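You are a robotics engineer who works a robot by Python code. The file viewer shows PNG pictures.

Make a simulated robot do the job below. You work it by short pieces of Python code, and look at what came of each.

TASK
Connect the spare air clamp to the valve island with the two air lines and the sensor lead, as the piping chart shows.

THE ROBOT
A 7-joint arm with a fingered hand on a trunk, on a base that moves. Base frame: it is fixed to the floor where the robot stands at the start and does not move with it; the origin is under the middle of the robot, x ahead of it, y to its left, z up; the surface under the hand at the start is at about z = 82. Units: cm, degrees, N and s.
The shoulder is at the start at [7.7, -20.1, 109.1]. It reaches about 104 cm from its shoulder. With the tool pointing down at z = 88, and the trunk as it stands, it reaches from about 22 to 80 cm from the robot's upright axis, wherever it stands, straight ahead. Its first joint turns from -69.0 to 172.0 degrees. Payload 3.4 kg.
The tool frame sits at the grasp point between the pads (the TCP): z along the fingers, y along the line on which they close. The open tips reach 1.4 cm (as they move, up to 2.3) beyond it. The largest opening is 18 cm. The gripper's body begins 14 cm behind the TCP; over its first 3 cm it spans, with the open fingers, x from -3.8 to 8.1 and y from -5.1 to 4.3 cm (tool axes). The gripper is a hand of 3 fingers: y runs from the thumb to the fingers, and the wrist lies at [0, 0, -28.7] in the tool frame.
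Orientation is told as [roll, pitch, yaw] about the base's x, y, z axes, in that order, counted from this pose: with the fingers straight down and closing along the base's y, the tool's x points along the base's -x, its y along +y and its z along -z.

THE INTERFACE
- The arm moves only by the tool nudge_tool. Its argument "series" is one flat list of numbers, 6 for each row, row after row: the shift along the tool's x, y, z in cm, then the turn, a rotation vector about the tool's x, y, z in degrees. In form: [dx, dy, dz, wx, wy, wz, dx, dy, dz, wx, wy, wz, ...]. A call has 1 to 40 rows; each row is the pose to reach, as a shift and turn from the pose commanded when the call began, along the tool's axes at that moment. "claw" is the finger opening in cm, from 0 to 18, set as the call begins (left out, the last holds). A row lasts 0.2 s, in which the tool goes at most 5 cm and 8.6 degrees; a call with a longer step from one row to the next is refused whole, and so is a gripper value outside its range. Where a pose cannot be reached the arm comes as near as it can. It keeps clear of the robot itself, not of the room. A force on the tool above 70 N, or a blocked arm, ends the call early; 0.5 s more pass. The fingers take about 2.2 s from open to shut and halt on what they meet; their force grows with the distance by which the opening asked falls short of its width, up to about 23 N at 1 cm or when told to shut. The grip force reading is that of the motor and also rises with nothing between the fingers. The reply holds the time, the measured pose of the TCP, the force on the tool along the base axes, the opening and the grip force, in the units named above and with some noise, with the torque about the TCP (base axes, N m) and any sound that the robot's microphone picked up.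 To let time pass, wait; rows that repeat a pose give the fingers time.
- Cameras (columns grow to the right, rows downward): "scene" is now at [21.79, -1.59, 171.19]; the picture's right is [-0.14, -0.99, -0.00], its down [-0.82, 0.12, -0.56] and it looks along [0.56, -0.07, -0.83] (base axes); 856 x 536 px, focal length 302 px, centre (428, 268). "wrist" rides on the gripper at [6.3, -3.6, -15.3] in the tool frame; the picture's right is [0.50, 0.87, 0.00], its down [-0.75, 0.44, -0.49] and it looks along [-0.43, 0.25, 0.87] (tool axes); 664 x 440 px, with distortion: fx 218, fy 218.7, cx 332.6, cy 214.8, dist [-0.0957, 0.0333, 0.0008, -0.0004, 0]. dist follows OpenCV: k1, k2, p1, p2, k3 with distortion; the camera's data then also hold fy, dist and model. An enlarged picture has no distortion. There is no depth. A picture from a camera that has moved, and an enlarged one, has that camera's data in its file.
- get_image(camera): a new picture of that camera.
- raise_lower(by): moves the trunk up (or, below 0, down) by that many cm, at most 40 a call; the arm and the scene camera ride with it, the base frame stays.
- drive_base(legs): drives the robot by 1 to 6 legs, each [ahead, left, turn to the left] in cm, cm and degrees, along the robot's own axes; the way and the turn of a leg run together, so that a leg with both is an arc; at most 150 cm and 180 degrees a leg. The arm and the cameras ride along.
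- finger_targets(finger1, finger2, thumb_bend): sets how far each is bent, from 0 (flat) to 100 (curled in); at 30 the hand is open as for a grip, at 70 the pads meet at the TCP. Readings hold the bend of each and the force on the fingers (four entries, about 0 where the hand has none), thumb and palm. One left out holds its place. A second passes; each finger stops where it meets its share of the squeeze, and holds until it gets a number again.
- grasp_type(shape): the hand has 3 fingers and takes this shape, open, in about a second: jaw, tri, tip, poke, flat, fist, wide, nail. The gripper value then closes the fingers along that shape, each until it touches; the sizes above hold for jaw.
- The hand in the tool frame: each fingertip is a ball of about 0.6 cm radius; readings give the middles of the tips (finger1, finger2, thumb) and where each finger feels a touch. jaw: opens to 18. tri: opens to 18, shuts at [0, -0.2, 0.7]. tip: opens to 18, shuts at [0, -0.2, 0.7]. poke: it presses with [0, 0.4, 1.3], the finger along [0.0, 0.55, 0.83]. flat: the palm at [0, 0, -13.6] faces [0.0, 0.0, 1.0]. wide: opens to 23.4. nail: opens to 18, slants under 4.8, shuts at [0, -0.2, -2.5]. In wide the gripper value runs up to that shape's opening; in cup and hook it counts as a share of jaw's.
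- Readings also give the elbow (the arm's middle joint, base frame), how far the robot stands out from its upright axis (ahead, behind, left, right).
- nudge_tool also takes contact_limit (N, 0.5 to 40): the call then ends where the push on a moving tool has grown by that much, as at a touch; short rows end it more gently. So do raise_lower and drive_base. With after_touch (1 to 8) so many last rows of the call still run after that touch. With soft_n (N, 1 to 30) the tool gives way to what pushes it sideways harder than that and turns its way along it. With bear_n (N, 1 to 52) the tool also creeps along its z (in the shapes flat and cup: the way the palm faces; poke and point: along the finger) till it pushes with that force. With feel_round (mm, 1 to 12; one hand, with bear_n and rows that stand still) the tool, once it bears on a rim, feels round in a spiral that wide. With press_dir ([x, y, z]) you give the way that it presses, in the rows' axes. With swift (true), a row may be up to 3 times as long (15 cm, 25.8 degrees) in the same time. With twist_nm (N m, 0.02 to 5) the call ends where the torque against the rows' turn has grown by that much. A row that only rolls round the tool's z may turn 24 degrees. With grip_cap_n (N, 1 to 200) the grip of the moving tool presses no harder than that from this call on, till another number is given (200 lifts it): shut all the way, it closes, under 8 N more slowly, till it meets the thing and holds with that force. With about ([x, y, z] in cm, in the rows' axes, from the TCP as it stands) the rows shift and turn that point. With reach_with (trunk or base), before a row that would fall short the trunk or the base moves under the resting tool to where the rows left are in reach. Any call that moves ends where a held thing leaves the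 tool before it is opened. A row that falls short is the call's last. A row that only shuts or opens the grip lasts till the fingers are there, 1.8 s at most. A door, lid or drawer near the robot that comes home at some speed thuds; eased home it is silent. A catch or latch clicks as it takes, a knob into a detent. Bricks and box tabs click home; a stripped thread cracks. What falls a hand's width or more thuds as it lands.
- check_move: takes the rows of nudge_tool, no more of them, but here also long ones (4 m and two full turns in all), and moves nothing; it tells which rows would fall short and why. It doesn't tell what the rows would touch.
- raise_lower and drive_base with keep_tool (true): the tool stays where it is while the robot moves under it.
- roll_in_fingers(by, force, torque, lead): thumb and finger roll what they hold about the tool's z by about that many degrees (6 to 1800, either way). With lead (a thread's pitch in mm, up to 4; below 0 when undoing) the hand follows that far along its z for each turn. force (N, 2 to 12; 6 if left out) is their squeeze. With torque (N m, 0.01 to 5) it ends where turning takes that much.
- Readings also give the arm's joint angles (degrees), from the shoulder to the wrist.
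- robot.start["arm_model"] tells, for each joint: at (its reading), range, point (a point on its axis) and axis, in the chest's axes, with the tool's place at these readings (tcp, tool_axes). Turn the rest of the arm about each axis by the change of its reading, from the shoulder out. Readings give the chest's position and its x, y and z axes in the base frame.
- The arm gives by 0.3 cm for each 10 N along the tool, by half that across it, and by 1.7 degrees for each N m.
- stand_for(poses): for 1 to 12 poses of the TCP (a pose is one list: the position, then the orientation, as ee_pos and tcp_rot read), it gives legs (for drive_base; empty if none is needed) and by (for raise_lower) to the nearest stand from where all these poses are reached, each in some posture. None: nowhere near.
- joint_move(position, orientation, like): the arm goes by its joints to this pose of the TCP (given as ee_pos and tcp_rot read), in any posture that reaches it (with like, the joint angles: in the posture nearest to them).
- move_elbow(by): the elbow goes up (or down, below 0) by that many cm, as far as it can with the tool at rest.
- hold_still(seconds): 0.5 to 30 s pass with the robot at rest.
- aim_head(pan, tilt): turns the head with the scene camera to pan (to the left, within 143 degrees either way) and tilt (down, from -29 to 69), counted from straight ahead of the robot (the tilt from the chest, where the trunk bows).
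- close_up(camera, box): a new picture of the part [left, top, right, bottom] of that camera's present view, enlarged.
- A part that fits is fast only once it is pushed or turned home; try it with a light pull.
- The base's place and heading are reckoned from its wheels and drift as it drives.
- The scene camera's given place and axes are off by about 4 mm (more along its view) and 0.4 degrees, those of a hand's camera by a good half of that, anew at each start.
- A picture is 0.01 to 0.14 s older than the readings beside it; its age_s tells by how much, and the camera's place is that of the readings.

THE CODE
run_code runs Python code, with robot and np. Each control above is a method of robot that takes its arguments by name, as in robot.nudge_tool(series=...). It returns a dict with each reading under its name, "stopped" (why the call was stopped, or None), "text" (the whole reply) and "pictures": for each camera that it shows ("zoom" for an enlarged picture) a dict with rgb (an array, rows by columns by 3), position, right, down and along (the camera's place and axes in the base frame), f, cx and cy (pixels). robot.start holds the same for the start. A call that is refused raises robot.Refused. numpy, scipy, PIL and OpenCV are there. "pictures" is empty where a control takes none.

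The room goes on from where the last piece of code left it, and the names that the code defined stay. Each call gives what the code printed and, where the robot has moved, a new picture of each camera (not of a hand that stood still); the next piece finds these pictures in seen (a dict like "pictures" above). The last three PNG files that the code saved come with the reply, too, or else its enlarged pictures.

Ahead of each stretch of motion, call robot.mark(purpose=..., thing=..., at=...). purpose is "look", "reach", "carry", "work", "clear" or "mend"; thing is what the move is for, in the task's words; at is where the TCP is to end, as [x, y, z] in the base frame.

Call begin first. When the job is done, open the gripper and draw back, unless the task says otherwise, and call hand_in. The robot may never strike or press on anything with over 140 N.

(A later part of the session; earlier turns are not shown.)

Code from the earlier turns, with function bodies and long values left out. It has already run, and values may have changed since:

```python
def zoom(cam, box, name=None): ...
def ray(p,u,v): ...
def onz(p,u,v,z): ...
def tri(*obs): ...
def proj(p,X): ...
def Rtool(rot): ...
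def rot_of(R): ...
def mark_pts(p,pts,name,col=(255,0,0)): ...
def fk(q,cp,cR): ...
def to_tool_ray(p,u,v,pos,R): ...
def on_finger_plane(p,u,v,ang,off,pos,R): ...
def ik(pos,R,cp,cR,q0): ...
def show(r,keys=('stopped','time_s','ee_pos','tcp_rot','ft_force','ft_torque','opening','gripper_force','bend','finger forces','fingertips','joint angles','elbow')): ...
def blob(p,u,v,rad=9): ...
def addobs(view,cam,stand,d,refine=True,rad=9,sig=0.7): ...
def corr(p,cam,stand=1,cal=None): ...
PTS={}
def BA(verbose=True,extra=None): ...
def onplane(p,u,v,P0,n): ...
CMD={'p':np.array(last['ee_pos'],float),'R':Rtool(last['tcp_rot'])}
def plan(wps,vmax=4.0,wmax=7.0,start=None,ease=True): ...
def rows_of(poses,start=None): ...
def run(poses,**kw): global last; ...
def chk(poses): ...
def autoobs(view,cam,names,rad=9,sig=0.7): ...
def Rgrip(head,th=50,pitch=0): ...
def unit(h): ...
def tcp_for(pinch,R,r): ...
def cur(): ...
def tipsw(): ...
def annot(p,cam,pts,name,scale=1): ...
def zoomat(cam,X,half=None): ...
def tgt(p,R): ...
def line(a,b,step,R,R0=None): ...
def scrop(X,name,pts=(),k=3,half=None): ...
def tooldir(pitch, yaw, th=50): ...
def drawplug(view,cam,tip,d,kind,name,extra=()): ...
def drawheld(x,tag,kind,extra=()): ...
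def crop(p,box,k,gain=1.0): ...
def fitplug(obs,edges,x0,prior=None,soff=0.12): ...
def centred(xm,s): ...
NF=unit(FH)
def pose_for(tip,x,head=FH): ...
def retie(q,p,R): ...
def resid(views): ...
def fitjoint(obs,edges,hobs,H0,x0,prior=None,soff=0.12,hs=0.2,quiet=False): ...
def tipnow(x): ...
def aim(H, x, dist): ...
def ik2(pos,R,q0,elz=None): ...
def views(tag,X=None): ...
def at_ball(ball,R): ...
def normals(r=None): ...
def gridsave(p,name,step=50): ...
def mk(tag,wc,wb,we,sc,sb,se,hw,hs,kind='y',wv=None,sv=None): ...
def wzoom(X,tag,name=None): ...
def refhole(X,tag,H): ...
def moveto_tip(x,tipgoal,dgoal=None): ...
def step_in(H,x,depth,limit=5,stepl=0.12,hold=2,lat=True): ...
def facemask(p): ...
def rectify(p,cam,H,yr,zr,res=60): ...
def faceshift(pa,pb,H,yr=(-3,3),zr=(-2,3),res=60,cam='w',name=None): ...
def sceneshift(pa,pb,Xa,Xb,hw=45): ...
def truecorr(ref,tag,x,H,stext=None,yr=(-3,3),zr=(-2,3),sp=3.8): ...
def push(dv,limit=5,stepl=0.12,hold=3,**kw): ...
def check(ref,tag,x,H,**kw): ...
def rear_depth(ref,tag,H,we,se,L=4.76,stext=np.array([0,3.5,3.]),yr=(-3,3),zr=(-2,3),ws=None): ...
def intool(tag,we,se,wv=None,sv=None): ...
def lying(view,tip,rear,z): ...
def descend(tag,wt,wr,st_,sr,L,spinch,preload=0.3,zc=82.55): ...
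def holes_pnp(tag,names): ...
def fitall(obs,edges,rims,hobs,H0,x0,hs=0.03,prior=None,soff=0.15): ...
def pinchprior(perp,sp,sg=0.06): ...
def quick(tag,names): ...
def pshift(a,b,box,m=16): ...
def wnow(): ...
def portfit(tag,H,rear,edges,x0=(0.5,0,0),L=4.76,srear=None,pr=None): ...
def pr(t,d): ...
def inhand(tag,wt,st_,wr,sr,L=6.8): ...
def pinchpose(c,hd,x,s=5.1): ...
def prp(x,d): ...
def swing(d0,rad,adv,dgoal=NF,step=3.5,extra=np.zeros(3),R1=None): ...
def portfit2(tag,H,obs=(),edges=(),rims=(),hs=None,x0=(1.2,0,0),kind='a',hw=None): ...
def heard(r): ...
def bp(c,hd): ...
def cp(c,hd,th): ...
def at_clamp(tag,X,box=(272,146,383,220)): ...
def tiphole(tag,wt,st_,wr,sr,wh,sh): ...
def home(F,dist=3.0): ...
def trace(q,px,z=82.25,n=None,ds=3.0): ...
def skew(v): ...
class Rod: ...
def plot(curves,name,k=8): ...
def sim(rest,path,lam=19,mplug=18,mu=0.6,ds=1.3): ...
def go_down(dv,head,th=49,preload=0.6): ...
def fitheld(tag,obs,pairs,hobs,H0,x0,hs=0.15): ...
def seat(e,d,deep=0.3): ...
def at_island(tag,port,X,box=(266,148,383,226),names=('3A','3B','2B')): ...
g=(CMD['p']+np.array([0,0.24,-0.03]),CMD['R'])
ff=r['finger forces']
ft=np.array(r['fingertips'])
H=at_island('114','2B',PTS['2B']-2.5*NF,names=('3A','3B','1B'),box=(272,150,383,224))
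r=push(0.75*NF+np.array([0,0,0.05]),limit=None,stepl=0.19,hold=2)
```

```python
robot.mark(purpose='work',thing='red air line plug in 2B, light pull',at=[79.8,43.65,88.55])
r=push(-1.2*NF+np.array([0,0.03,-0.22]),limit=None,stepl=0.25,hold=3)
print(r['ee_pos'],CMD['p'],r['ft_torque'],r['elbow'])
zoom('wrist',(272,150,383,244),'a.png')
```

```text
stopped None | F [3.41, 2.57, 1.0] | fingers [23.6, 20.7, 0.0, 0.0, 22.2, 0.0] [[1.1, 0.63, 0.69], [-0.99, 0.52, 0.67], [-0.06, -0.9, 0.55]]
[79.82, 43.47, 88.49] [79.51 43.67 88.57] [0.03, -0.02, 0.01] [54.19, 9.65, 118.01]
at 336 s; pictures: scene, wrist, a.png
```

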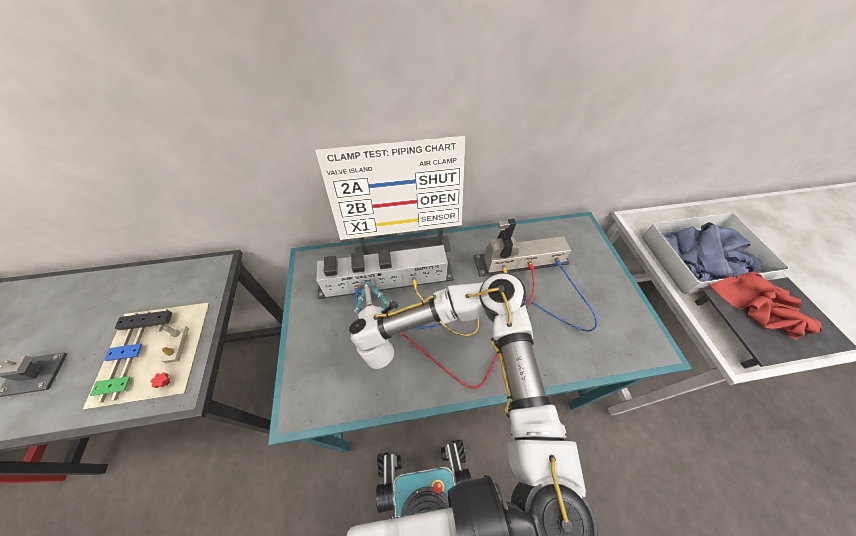

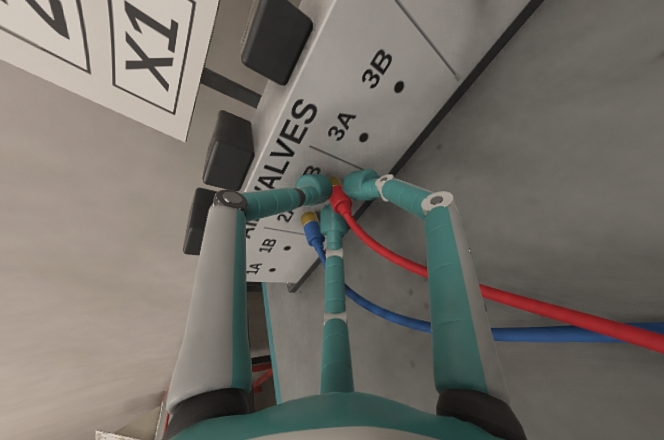

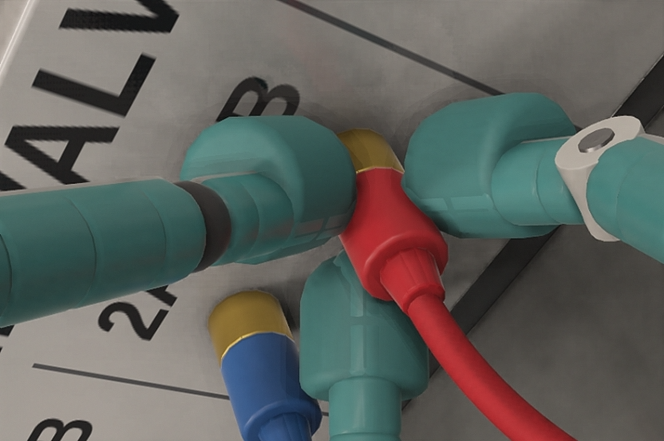

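```python
robot.mark(purpose='clear',thing='red air line in 2B',at=[75.2,43.6,96.0])
p0=CMD['p'].copy();R0=CMD['R']
g=(p0+np.array([0.1,-0.1,0.0]),R0)
r=run([g]*3,claw=2.75)
print(r['ee_pos'],r.get('mean force'),r['finger forces'],r['fingertips'],r['opening'],heard(r))
print(tipsw())
zoom('wrist',(262,140,403,260),'a.png')
```

```text
[79.76, 43.33, 88.47] [1.11, 0.37, 1.09] [0.0, 0.0, 0.0, 0.1, 0.0, 0.1] [[1.73, 0.99, 0.7], [-1.76, 1.03, 0.68], [-0.02, -2.12, 0.73]] 2.96 []
[[80.17 41.63 87.28]
 [79.78 45.1  87.25]
 [81.28 43.51 90.11]]
at 337 s; pictures: scene, wrist, a.png
```

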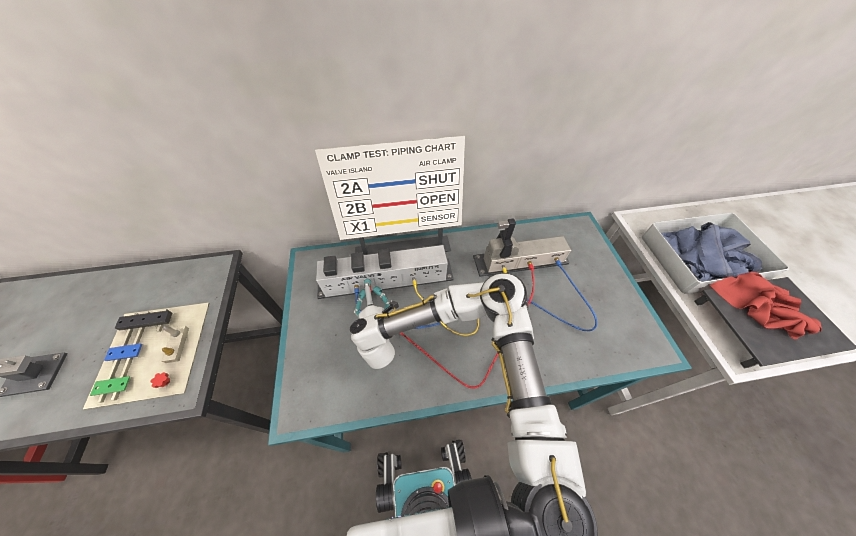

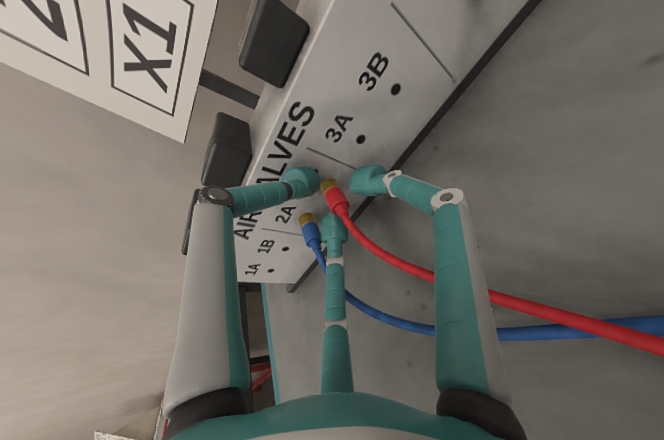

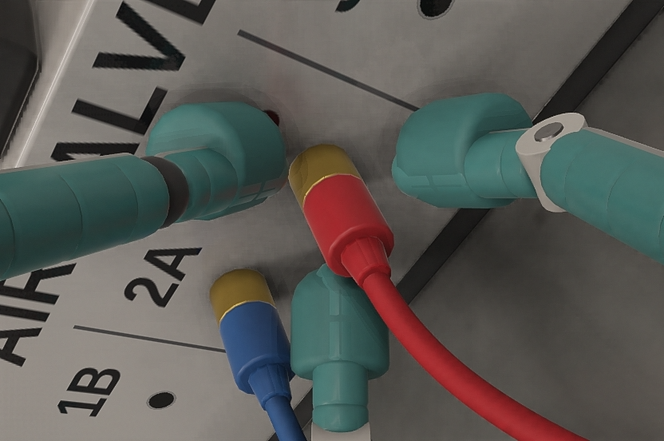

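```python
p0=CMD['p'].copy();R0=CMD['R']
w1=(p0+np.array([-0.7,0.2,2.0]),R0)
w2=(p0+np.array([-4.5,0.2,7.5]),R0)
w3=(p0+np.array([-10,0.2,20]),Rgrip(6,55))
ps=line(p0,w1[0],0.7,R0)
print(len(ps))
```

```text
4
at 337 s; pictures: none, as the robot has not moved
```

```python
ps=line(p0,w1[0],0.7,R0)+plan([w2,w3],vmax=3.0,start=w1)
chk(ps)
for p,R in ps: print(p.round(1))
```

```text
every row is in reach
fingertips at the last pose, as now bent (base frame): [[69.8, 42.0, 107.2], [69.5, 45.4, 107.2], [71.4, 43.9, 109.8]]
[79.4 43.6 89.1]
[79.3 43.7 89.6]
[79.1 43.7 90.1]
[78.9 43.8 90.6]
[78.1 43.8 91.6]
[76.5 43.8 93.8]
[75.1 43.8 96.1]
[73.8 43.8 98.5]
[ 72.6  43.8 100.9]
[ 71.5  43.8 103.4]
[ 70.5  43.8 105.9]
[ 69.9  43.8 107.8]
[ 69.6  43.8 108.6]
at 337 s; pictures: scene, wrist
```

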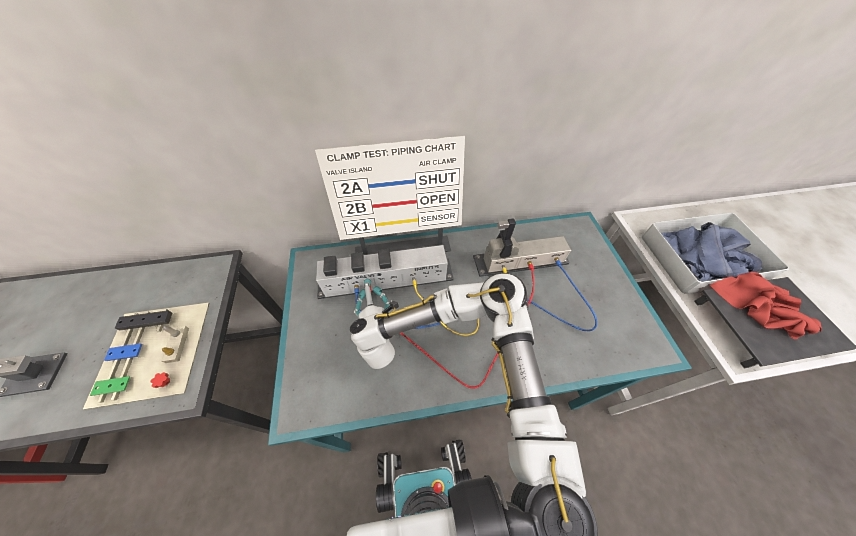

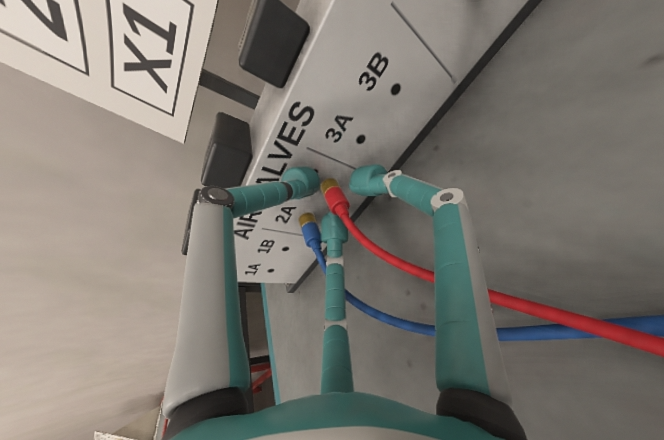

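```python
robot.mark(purpose='clear',thing='red air line in 2B',at=[float(x) for x in w3[0].round(1)])
r=run(line(p0,w1[0],0.7,R0)+line(w1[0],w2[0],1.7,R0),contact_limit=6)
print(r['stopped'],r['ee_pos'],r['ft_force'],r['finger forces'],heard(r),r['elbow'])
if not r['stopped']:
    r=run(plan([w3],vmax=3.5),claw=8)
    print(r['stopped'],r['ee_pos'],r['ft_force'],r['finger forces'],heard(r),r['elbow'],r['joint angles'])
```

```text
None [75.23, 43.66, 95.94] [0.2, 0.3, 0.5] [0.1, 0.0, 0.0, 0.0, 0.1, 0.0] [] [53.24, 8.67, 122.88]
None [69.61, 43.61, 108.31] [-1.1, -0.9, 1.1] [0.0, 0.0, 0.0, 0.0, 0.0, 0.0] [] [51.01, 6.4, 130.78] [116.5, 14.6, -89.8, 112.5, -124.2, 89.4, 92.7]
at 343 s; pictures: scene, wrist
```

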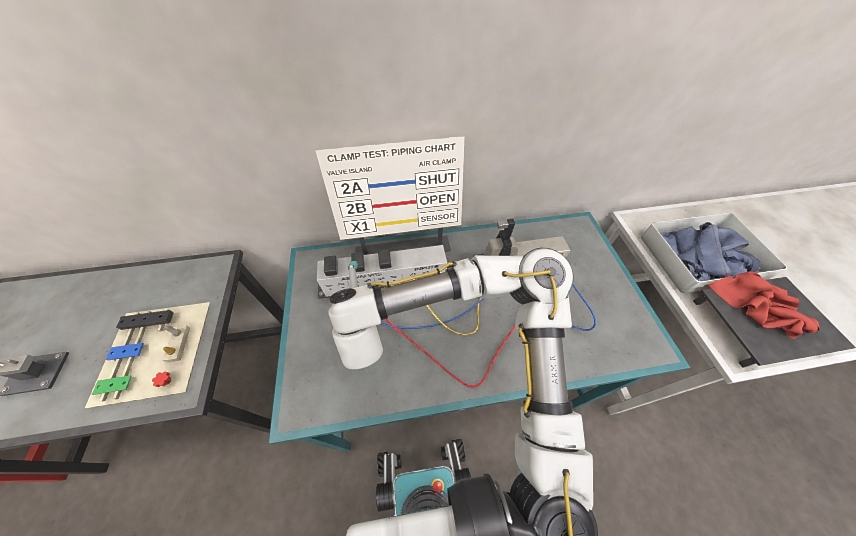

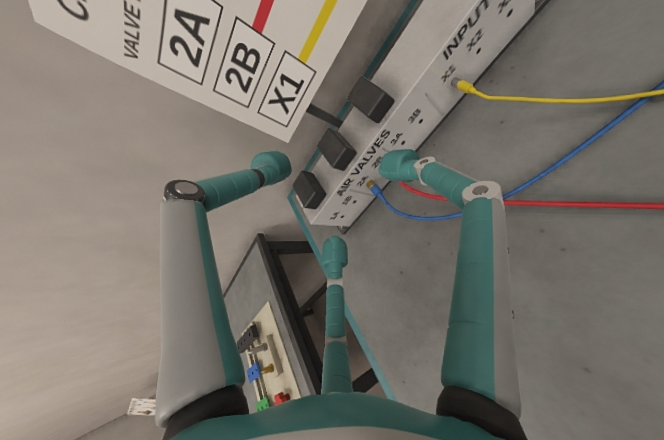

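```python
zoom('wrist',(330,50,530,230),'a.png')
zoom('scene',(300,200,620,400),'b.png')
print(robot.start['ee_pos'],robot.start['tcp_rot'],robot.start['joint angles'],robot.start['elbow'])
```

```text
[44.71, -8.19, 113.69] [0.1, 0.1, -0.1] [130.4, 33.4, -77.5, 93.9, -61.2, 115.1, 159.8] [36.8, -38.72, 126.04]
at 343 s; pictures: a.png, b.png
```

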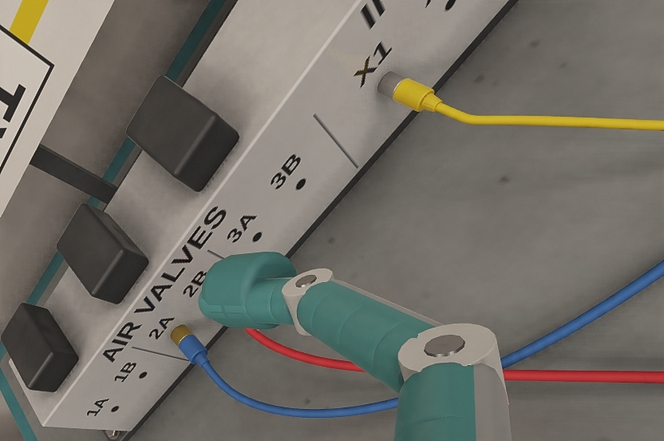

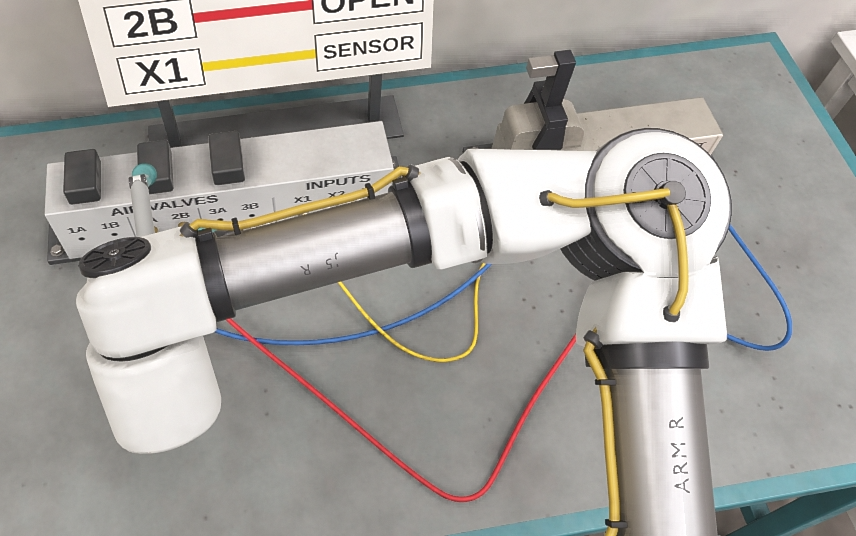

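```python
cam=np.array(seen['scene']['position']) if 'scene' in seen else np.array(robot.get_image(camera='scene')['pictures']['scene']['position'])
print(cam)
def segd(a,b,c,d):
    t=np.linspace(0,1,60)[:,None];A=a+t*(b-a);B=c+t*(d-c)
    return np.linalg.norm(A[:,None]-B[None],axis=2).min()
for P,hd,th in [((54,15,106),6,15),((55,10,108),0,20),((56,5,108),-10,20),((56,22,108),6,25),((55,15,108),0,25)]:
    P=np.array(P,float);R=Rgrip(hd,th);W=P-28.7*R[:,2]
    print(P,hd,th,W.round(1),round(np.linalg.norm(W-np.array([18.6,13.3,116.])),1),{k:round(segd(cam,PTS[k],P,W),1) for k in ('2A','2B','X1','SENSOR','OPEN','SHUT')})
```

```text
[ 23.76  32.01 179.62]
[ 54.  15. 106.] 6 15 [ 46.6  14.2 133.7] 33.2 {'2A': np.float64(25.5), '2B': np.float64(23.7), 'X1': np.float64(16.7), 'SENSOR': np.float64(5.6), 'OPEN': np.float64(6.8), 'SHUT': np.float64(9.9)}
[ 55.  10. 108.] 0 20 [ 45.2  10.  135. ] 32.8 {'2A': np.float64(29.5), '2B': np.float64(27.8), 'X1': np.float64(20.9), 'SENSOR': np.float64(7.8), 'OPEN': np.float64(6.1), 'SHUT': np.float64(7.1)}
[ 56.   5. 108.] -10 20 [ 46.3   6.7 135. ] 34.2 {'2A': np.float64(32.6), '2B': np.float64(30.9), 'X1': np.float64(23.9), 'SENSOR': np.float64(9.0), 'OPEN': np.float64(6.2), 'SHUT': np.float64(5.3)}
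[ 56.  22. 108.] 6 25 [ 43.9  20.7 134. ] 32.0 {'2A': np.float64(19.7), '2B': np.float64(18.1), 'X1': np.float64(12.0), 'SENSOR': np.float64(9.3), 'OPEN': np.float64(12.0), 'SHUT': np.float64(15.2)}
[ 55.  15. 108.] 0 25 [ 42.9  15.  134. ] 30.3 {'2A': np.float64(25.3), '2B': np.float64(23.6), 'X1': np.float64(17.3), 'SENSOR': np.float64(8.5), 'OPEN': np.float64(9.4), 'SHUT': np.float64(11.6)}
at 343 s; pictures: none, as the robot has not moved
```

```python
wf=(np.array([56,22,108.5]),Rgrip(6,24))
ps=plan([wf],vmax=3.5,wmax=6)
t=robot.check_move(series=rows_of(ps))['text'];print(t)
if 'every row' in t:
    robot.mark(purpose='clear',thing='air lines and sensor lead',at=[56,22,108.5])
    r=run(ps,claw=14)
    print(r['stopped'],r['ee_pos'],r['ft_force'],heard(r),r['elbow'],r['joint angles'])
    zoom('scene',(310,235,460,329),'a.png')
    zoom('scene',(465,210,615,304),'b.png')
```

```text
every row is in reach
fingertips at the last pose, as now bent (base frame): [[54.6, 17.8, 106.9], [53.8, 25.7, 106.8], [60.5, 22.4, 109.7]]
None [55.96, 21.95, 108.39] [-0.1, -0.7, -0.6] [] [41.15, -13.81, 127.98] [117.6, 48.8, -80.2, 124.3, -85.6, 95.4, 69.8]
at 346 s; pictures: scene, wrist, a.png, b.png
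```

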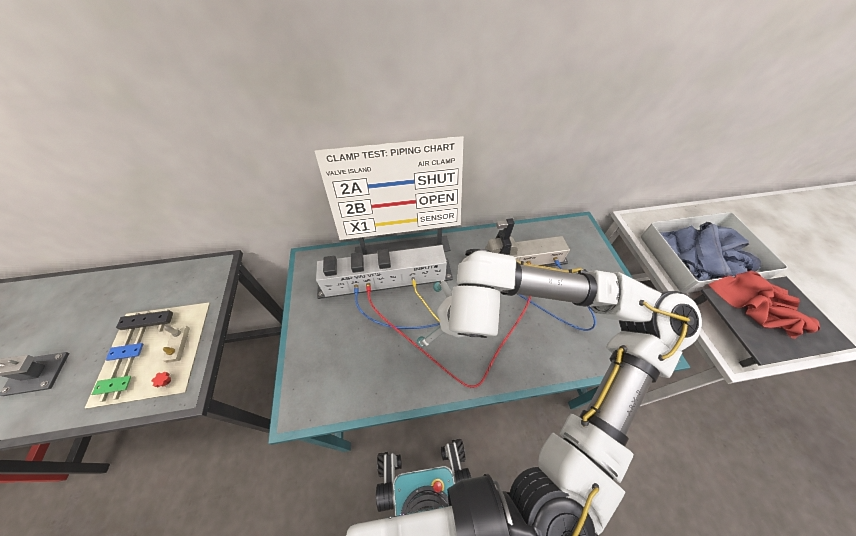

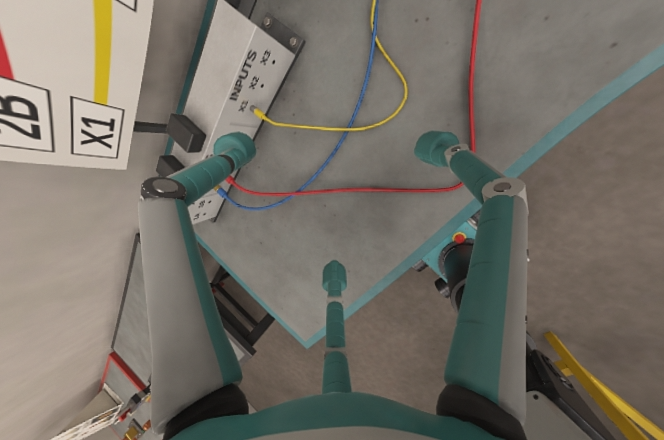

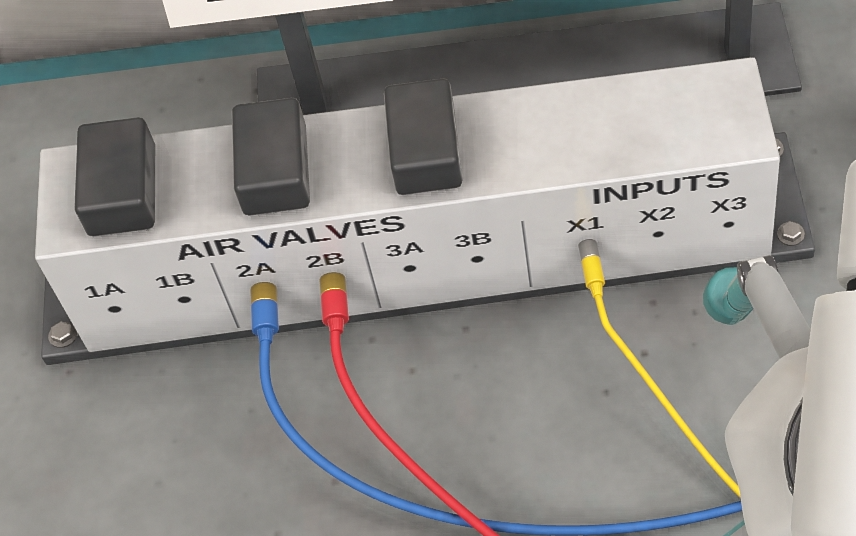

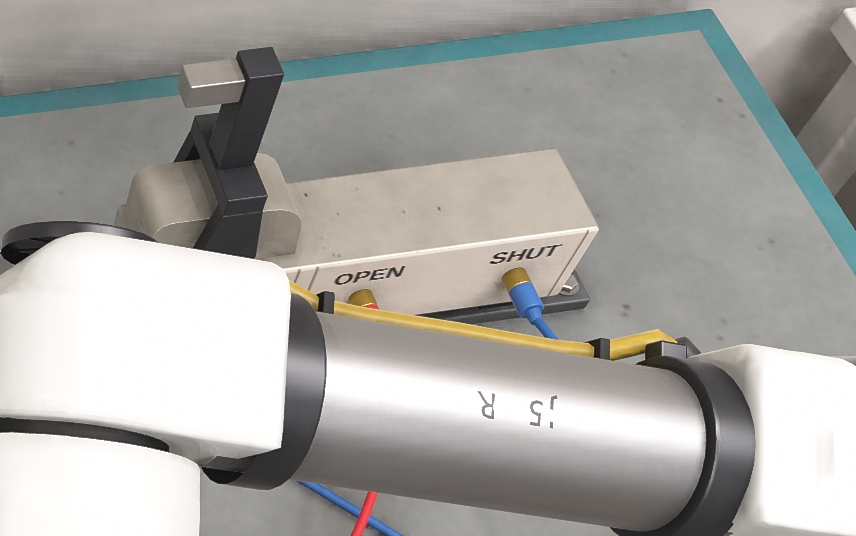

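Request:
hand_in()

```text
Handed in.
```

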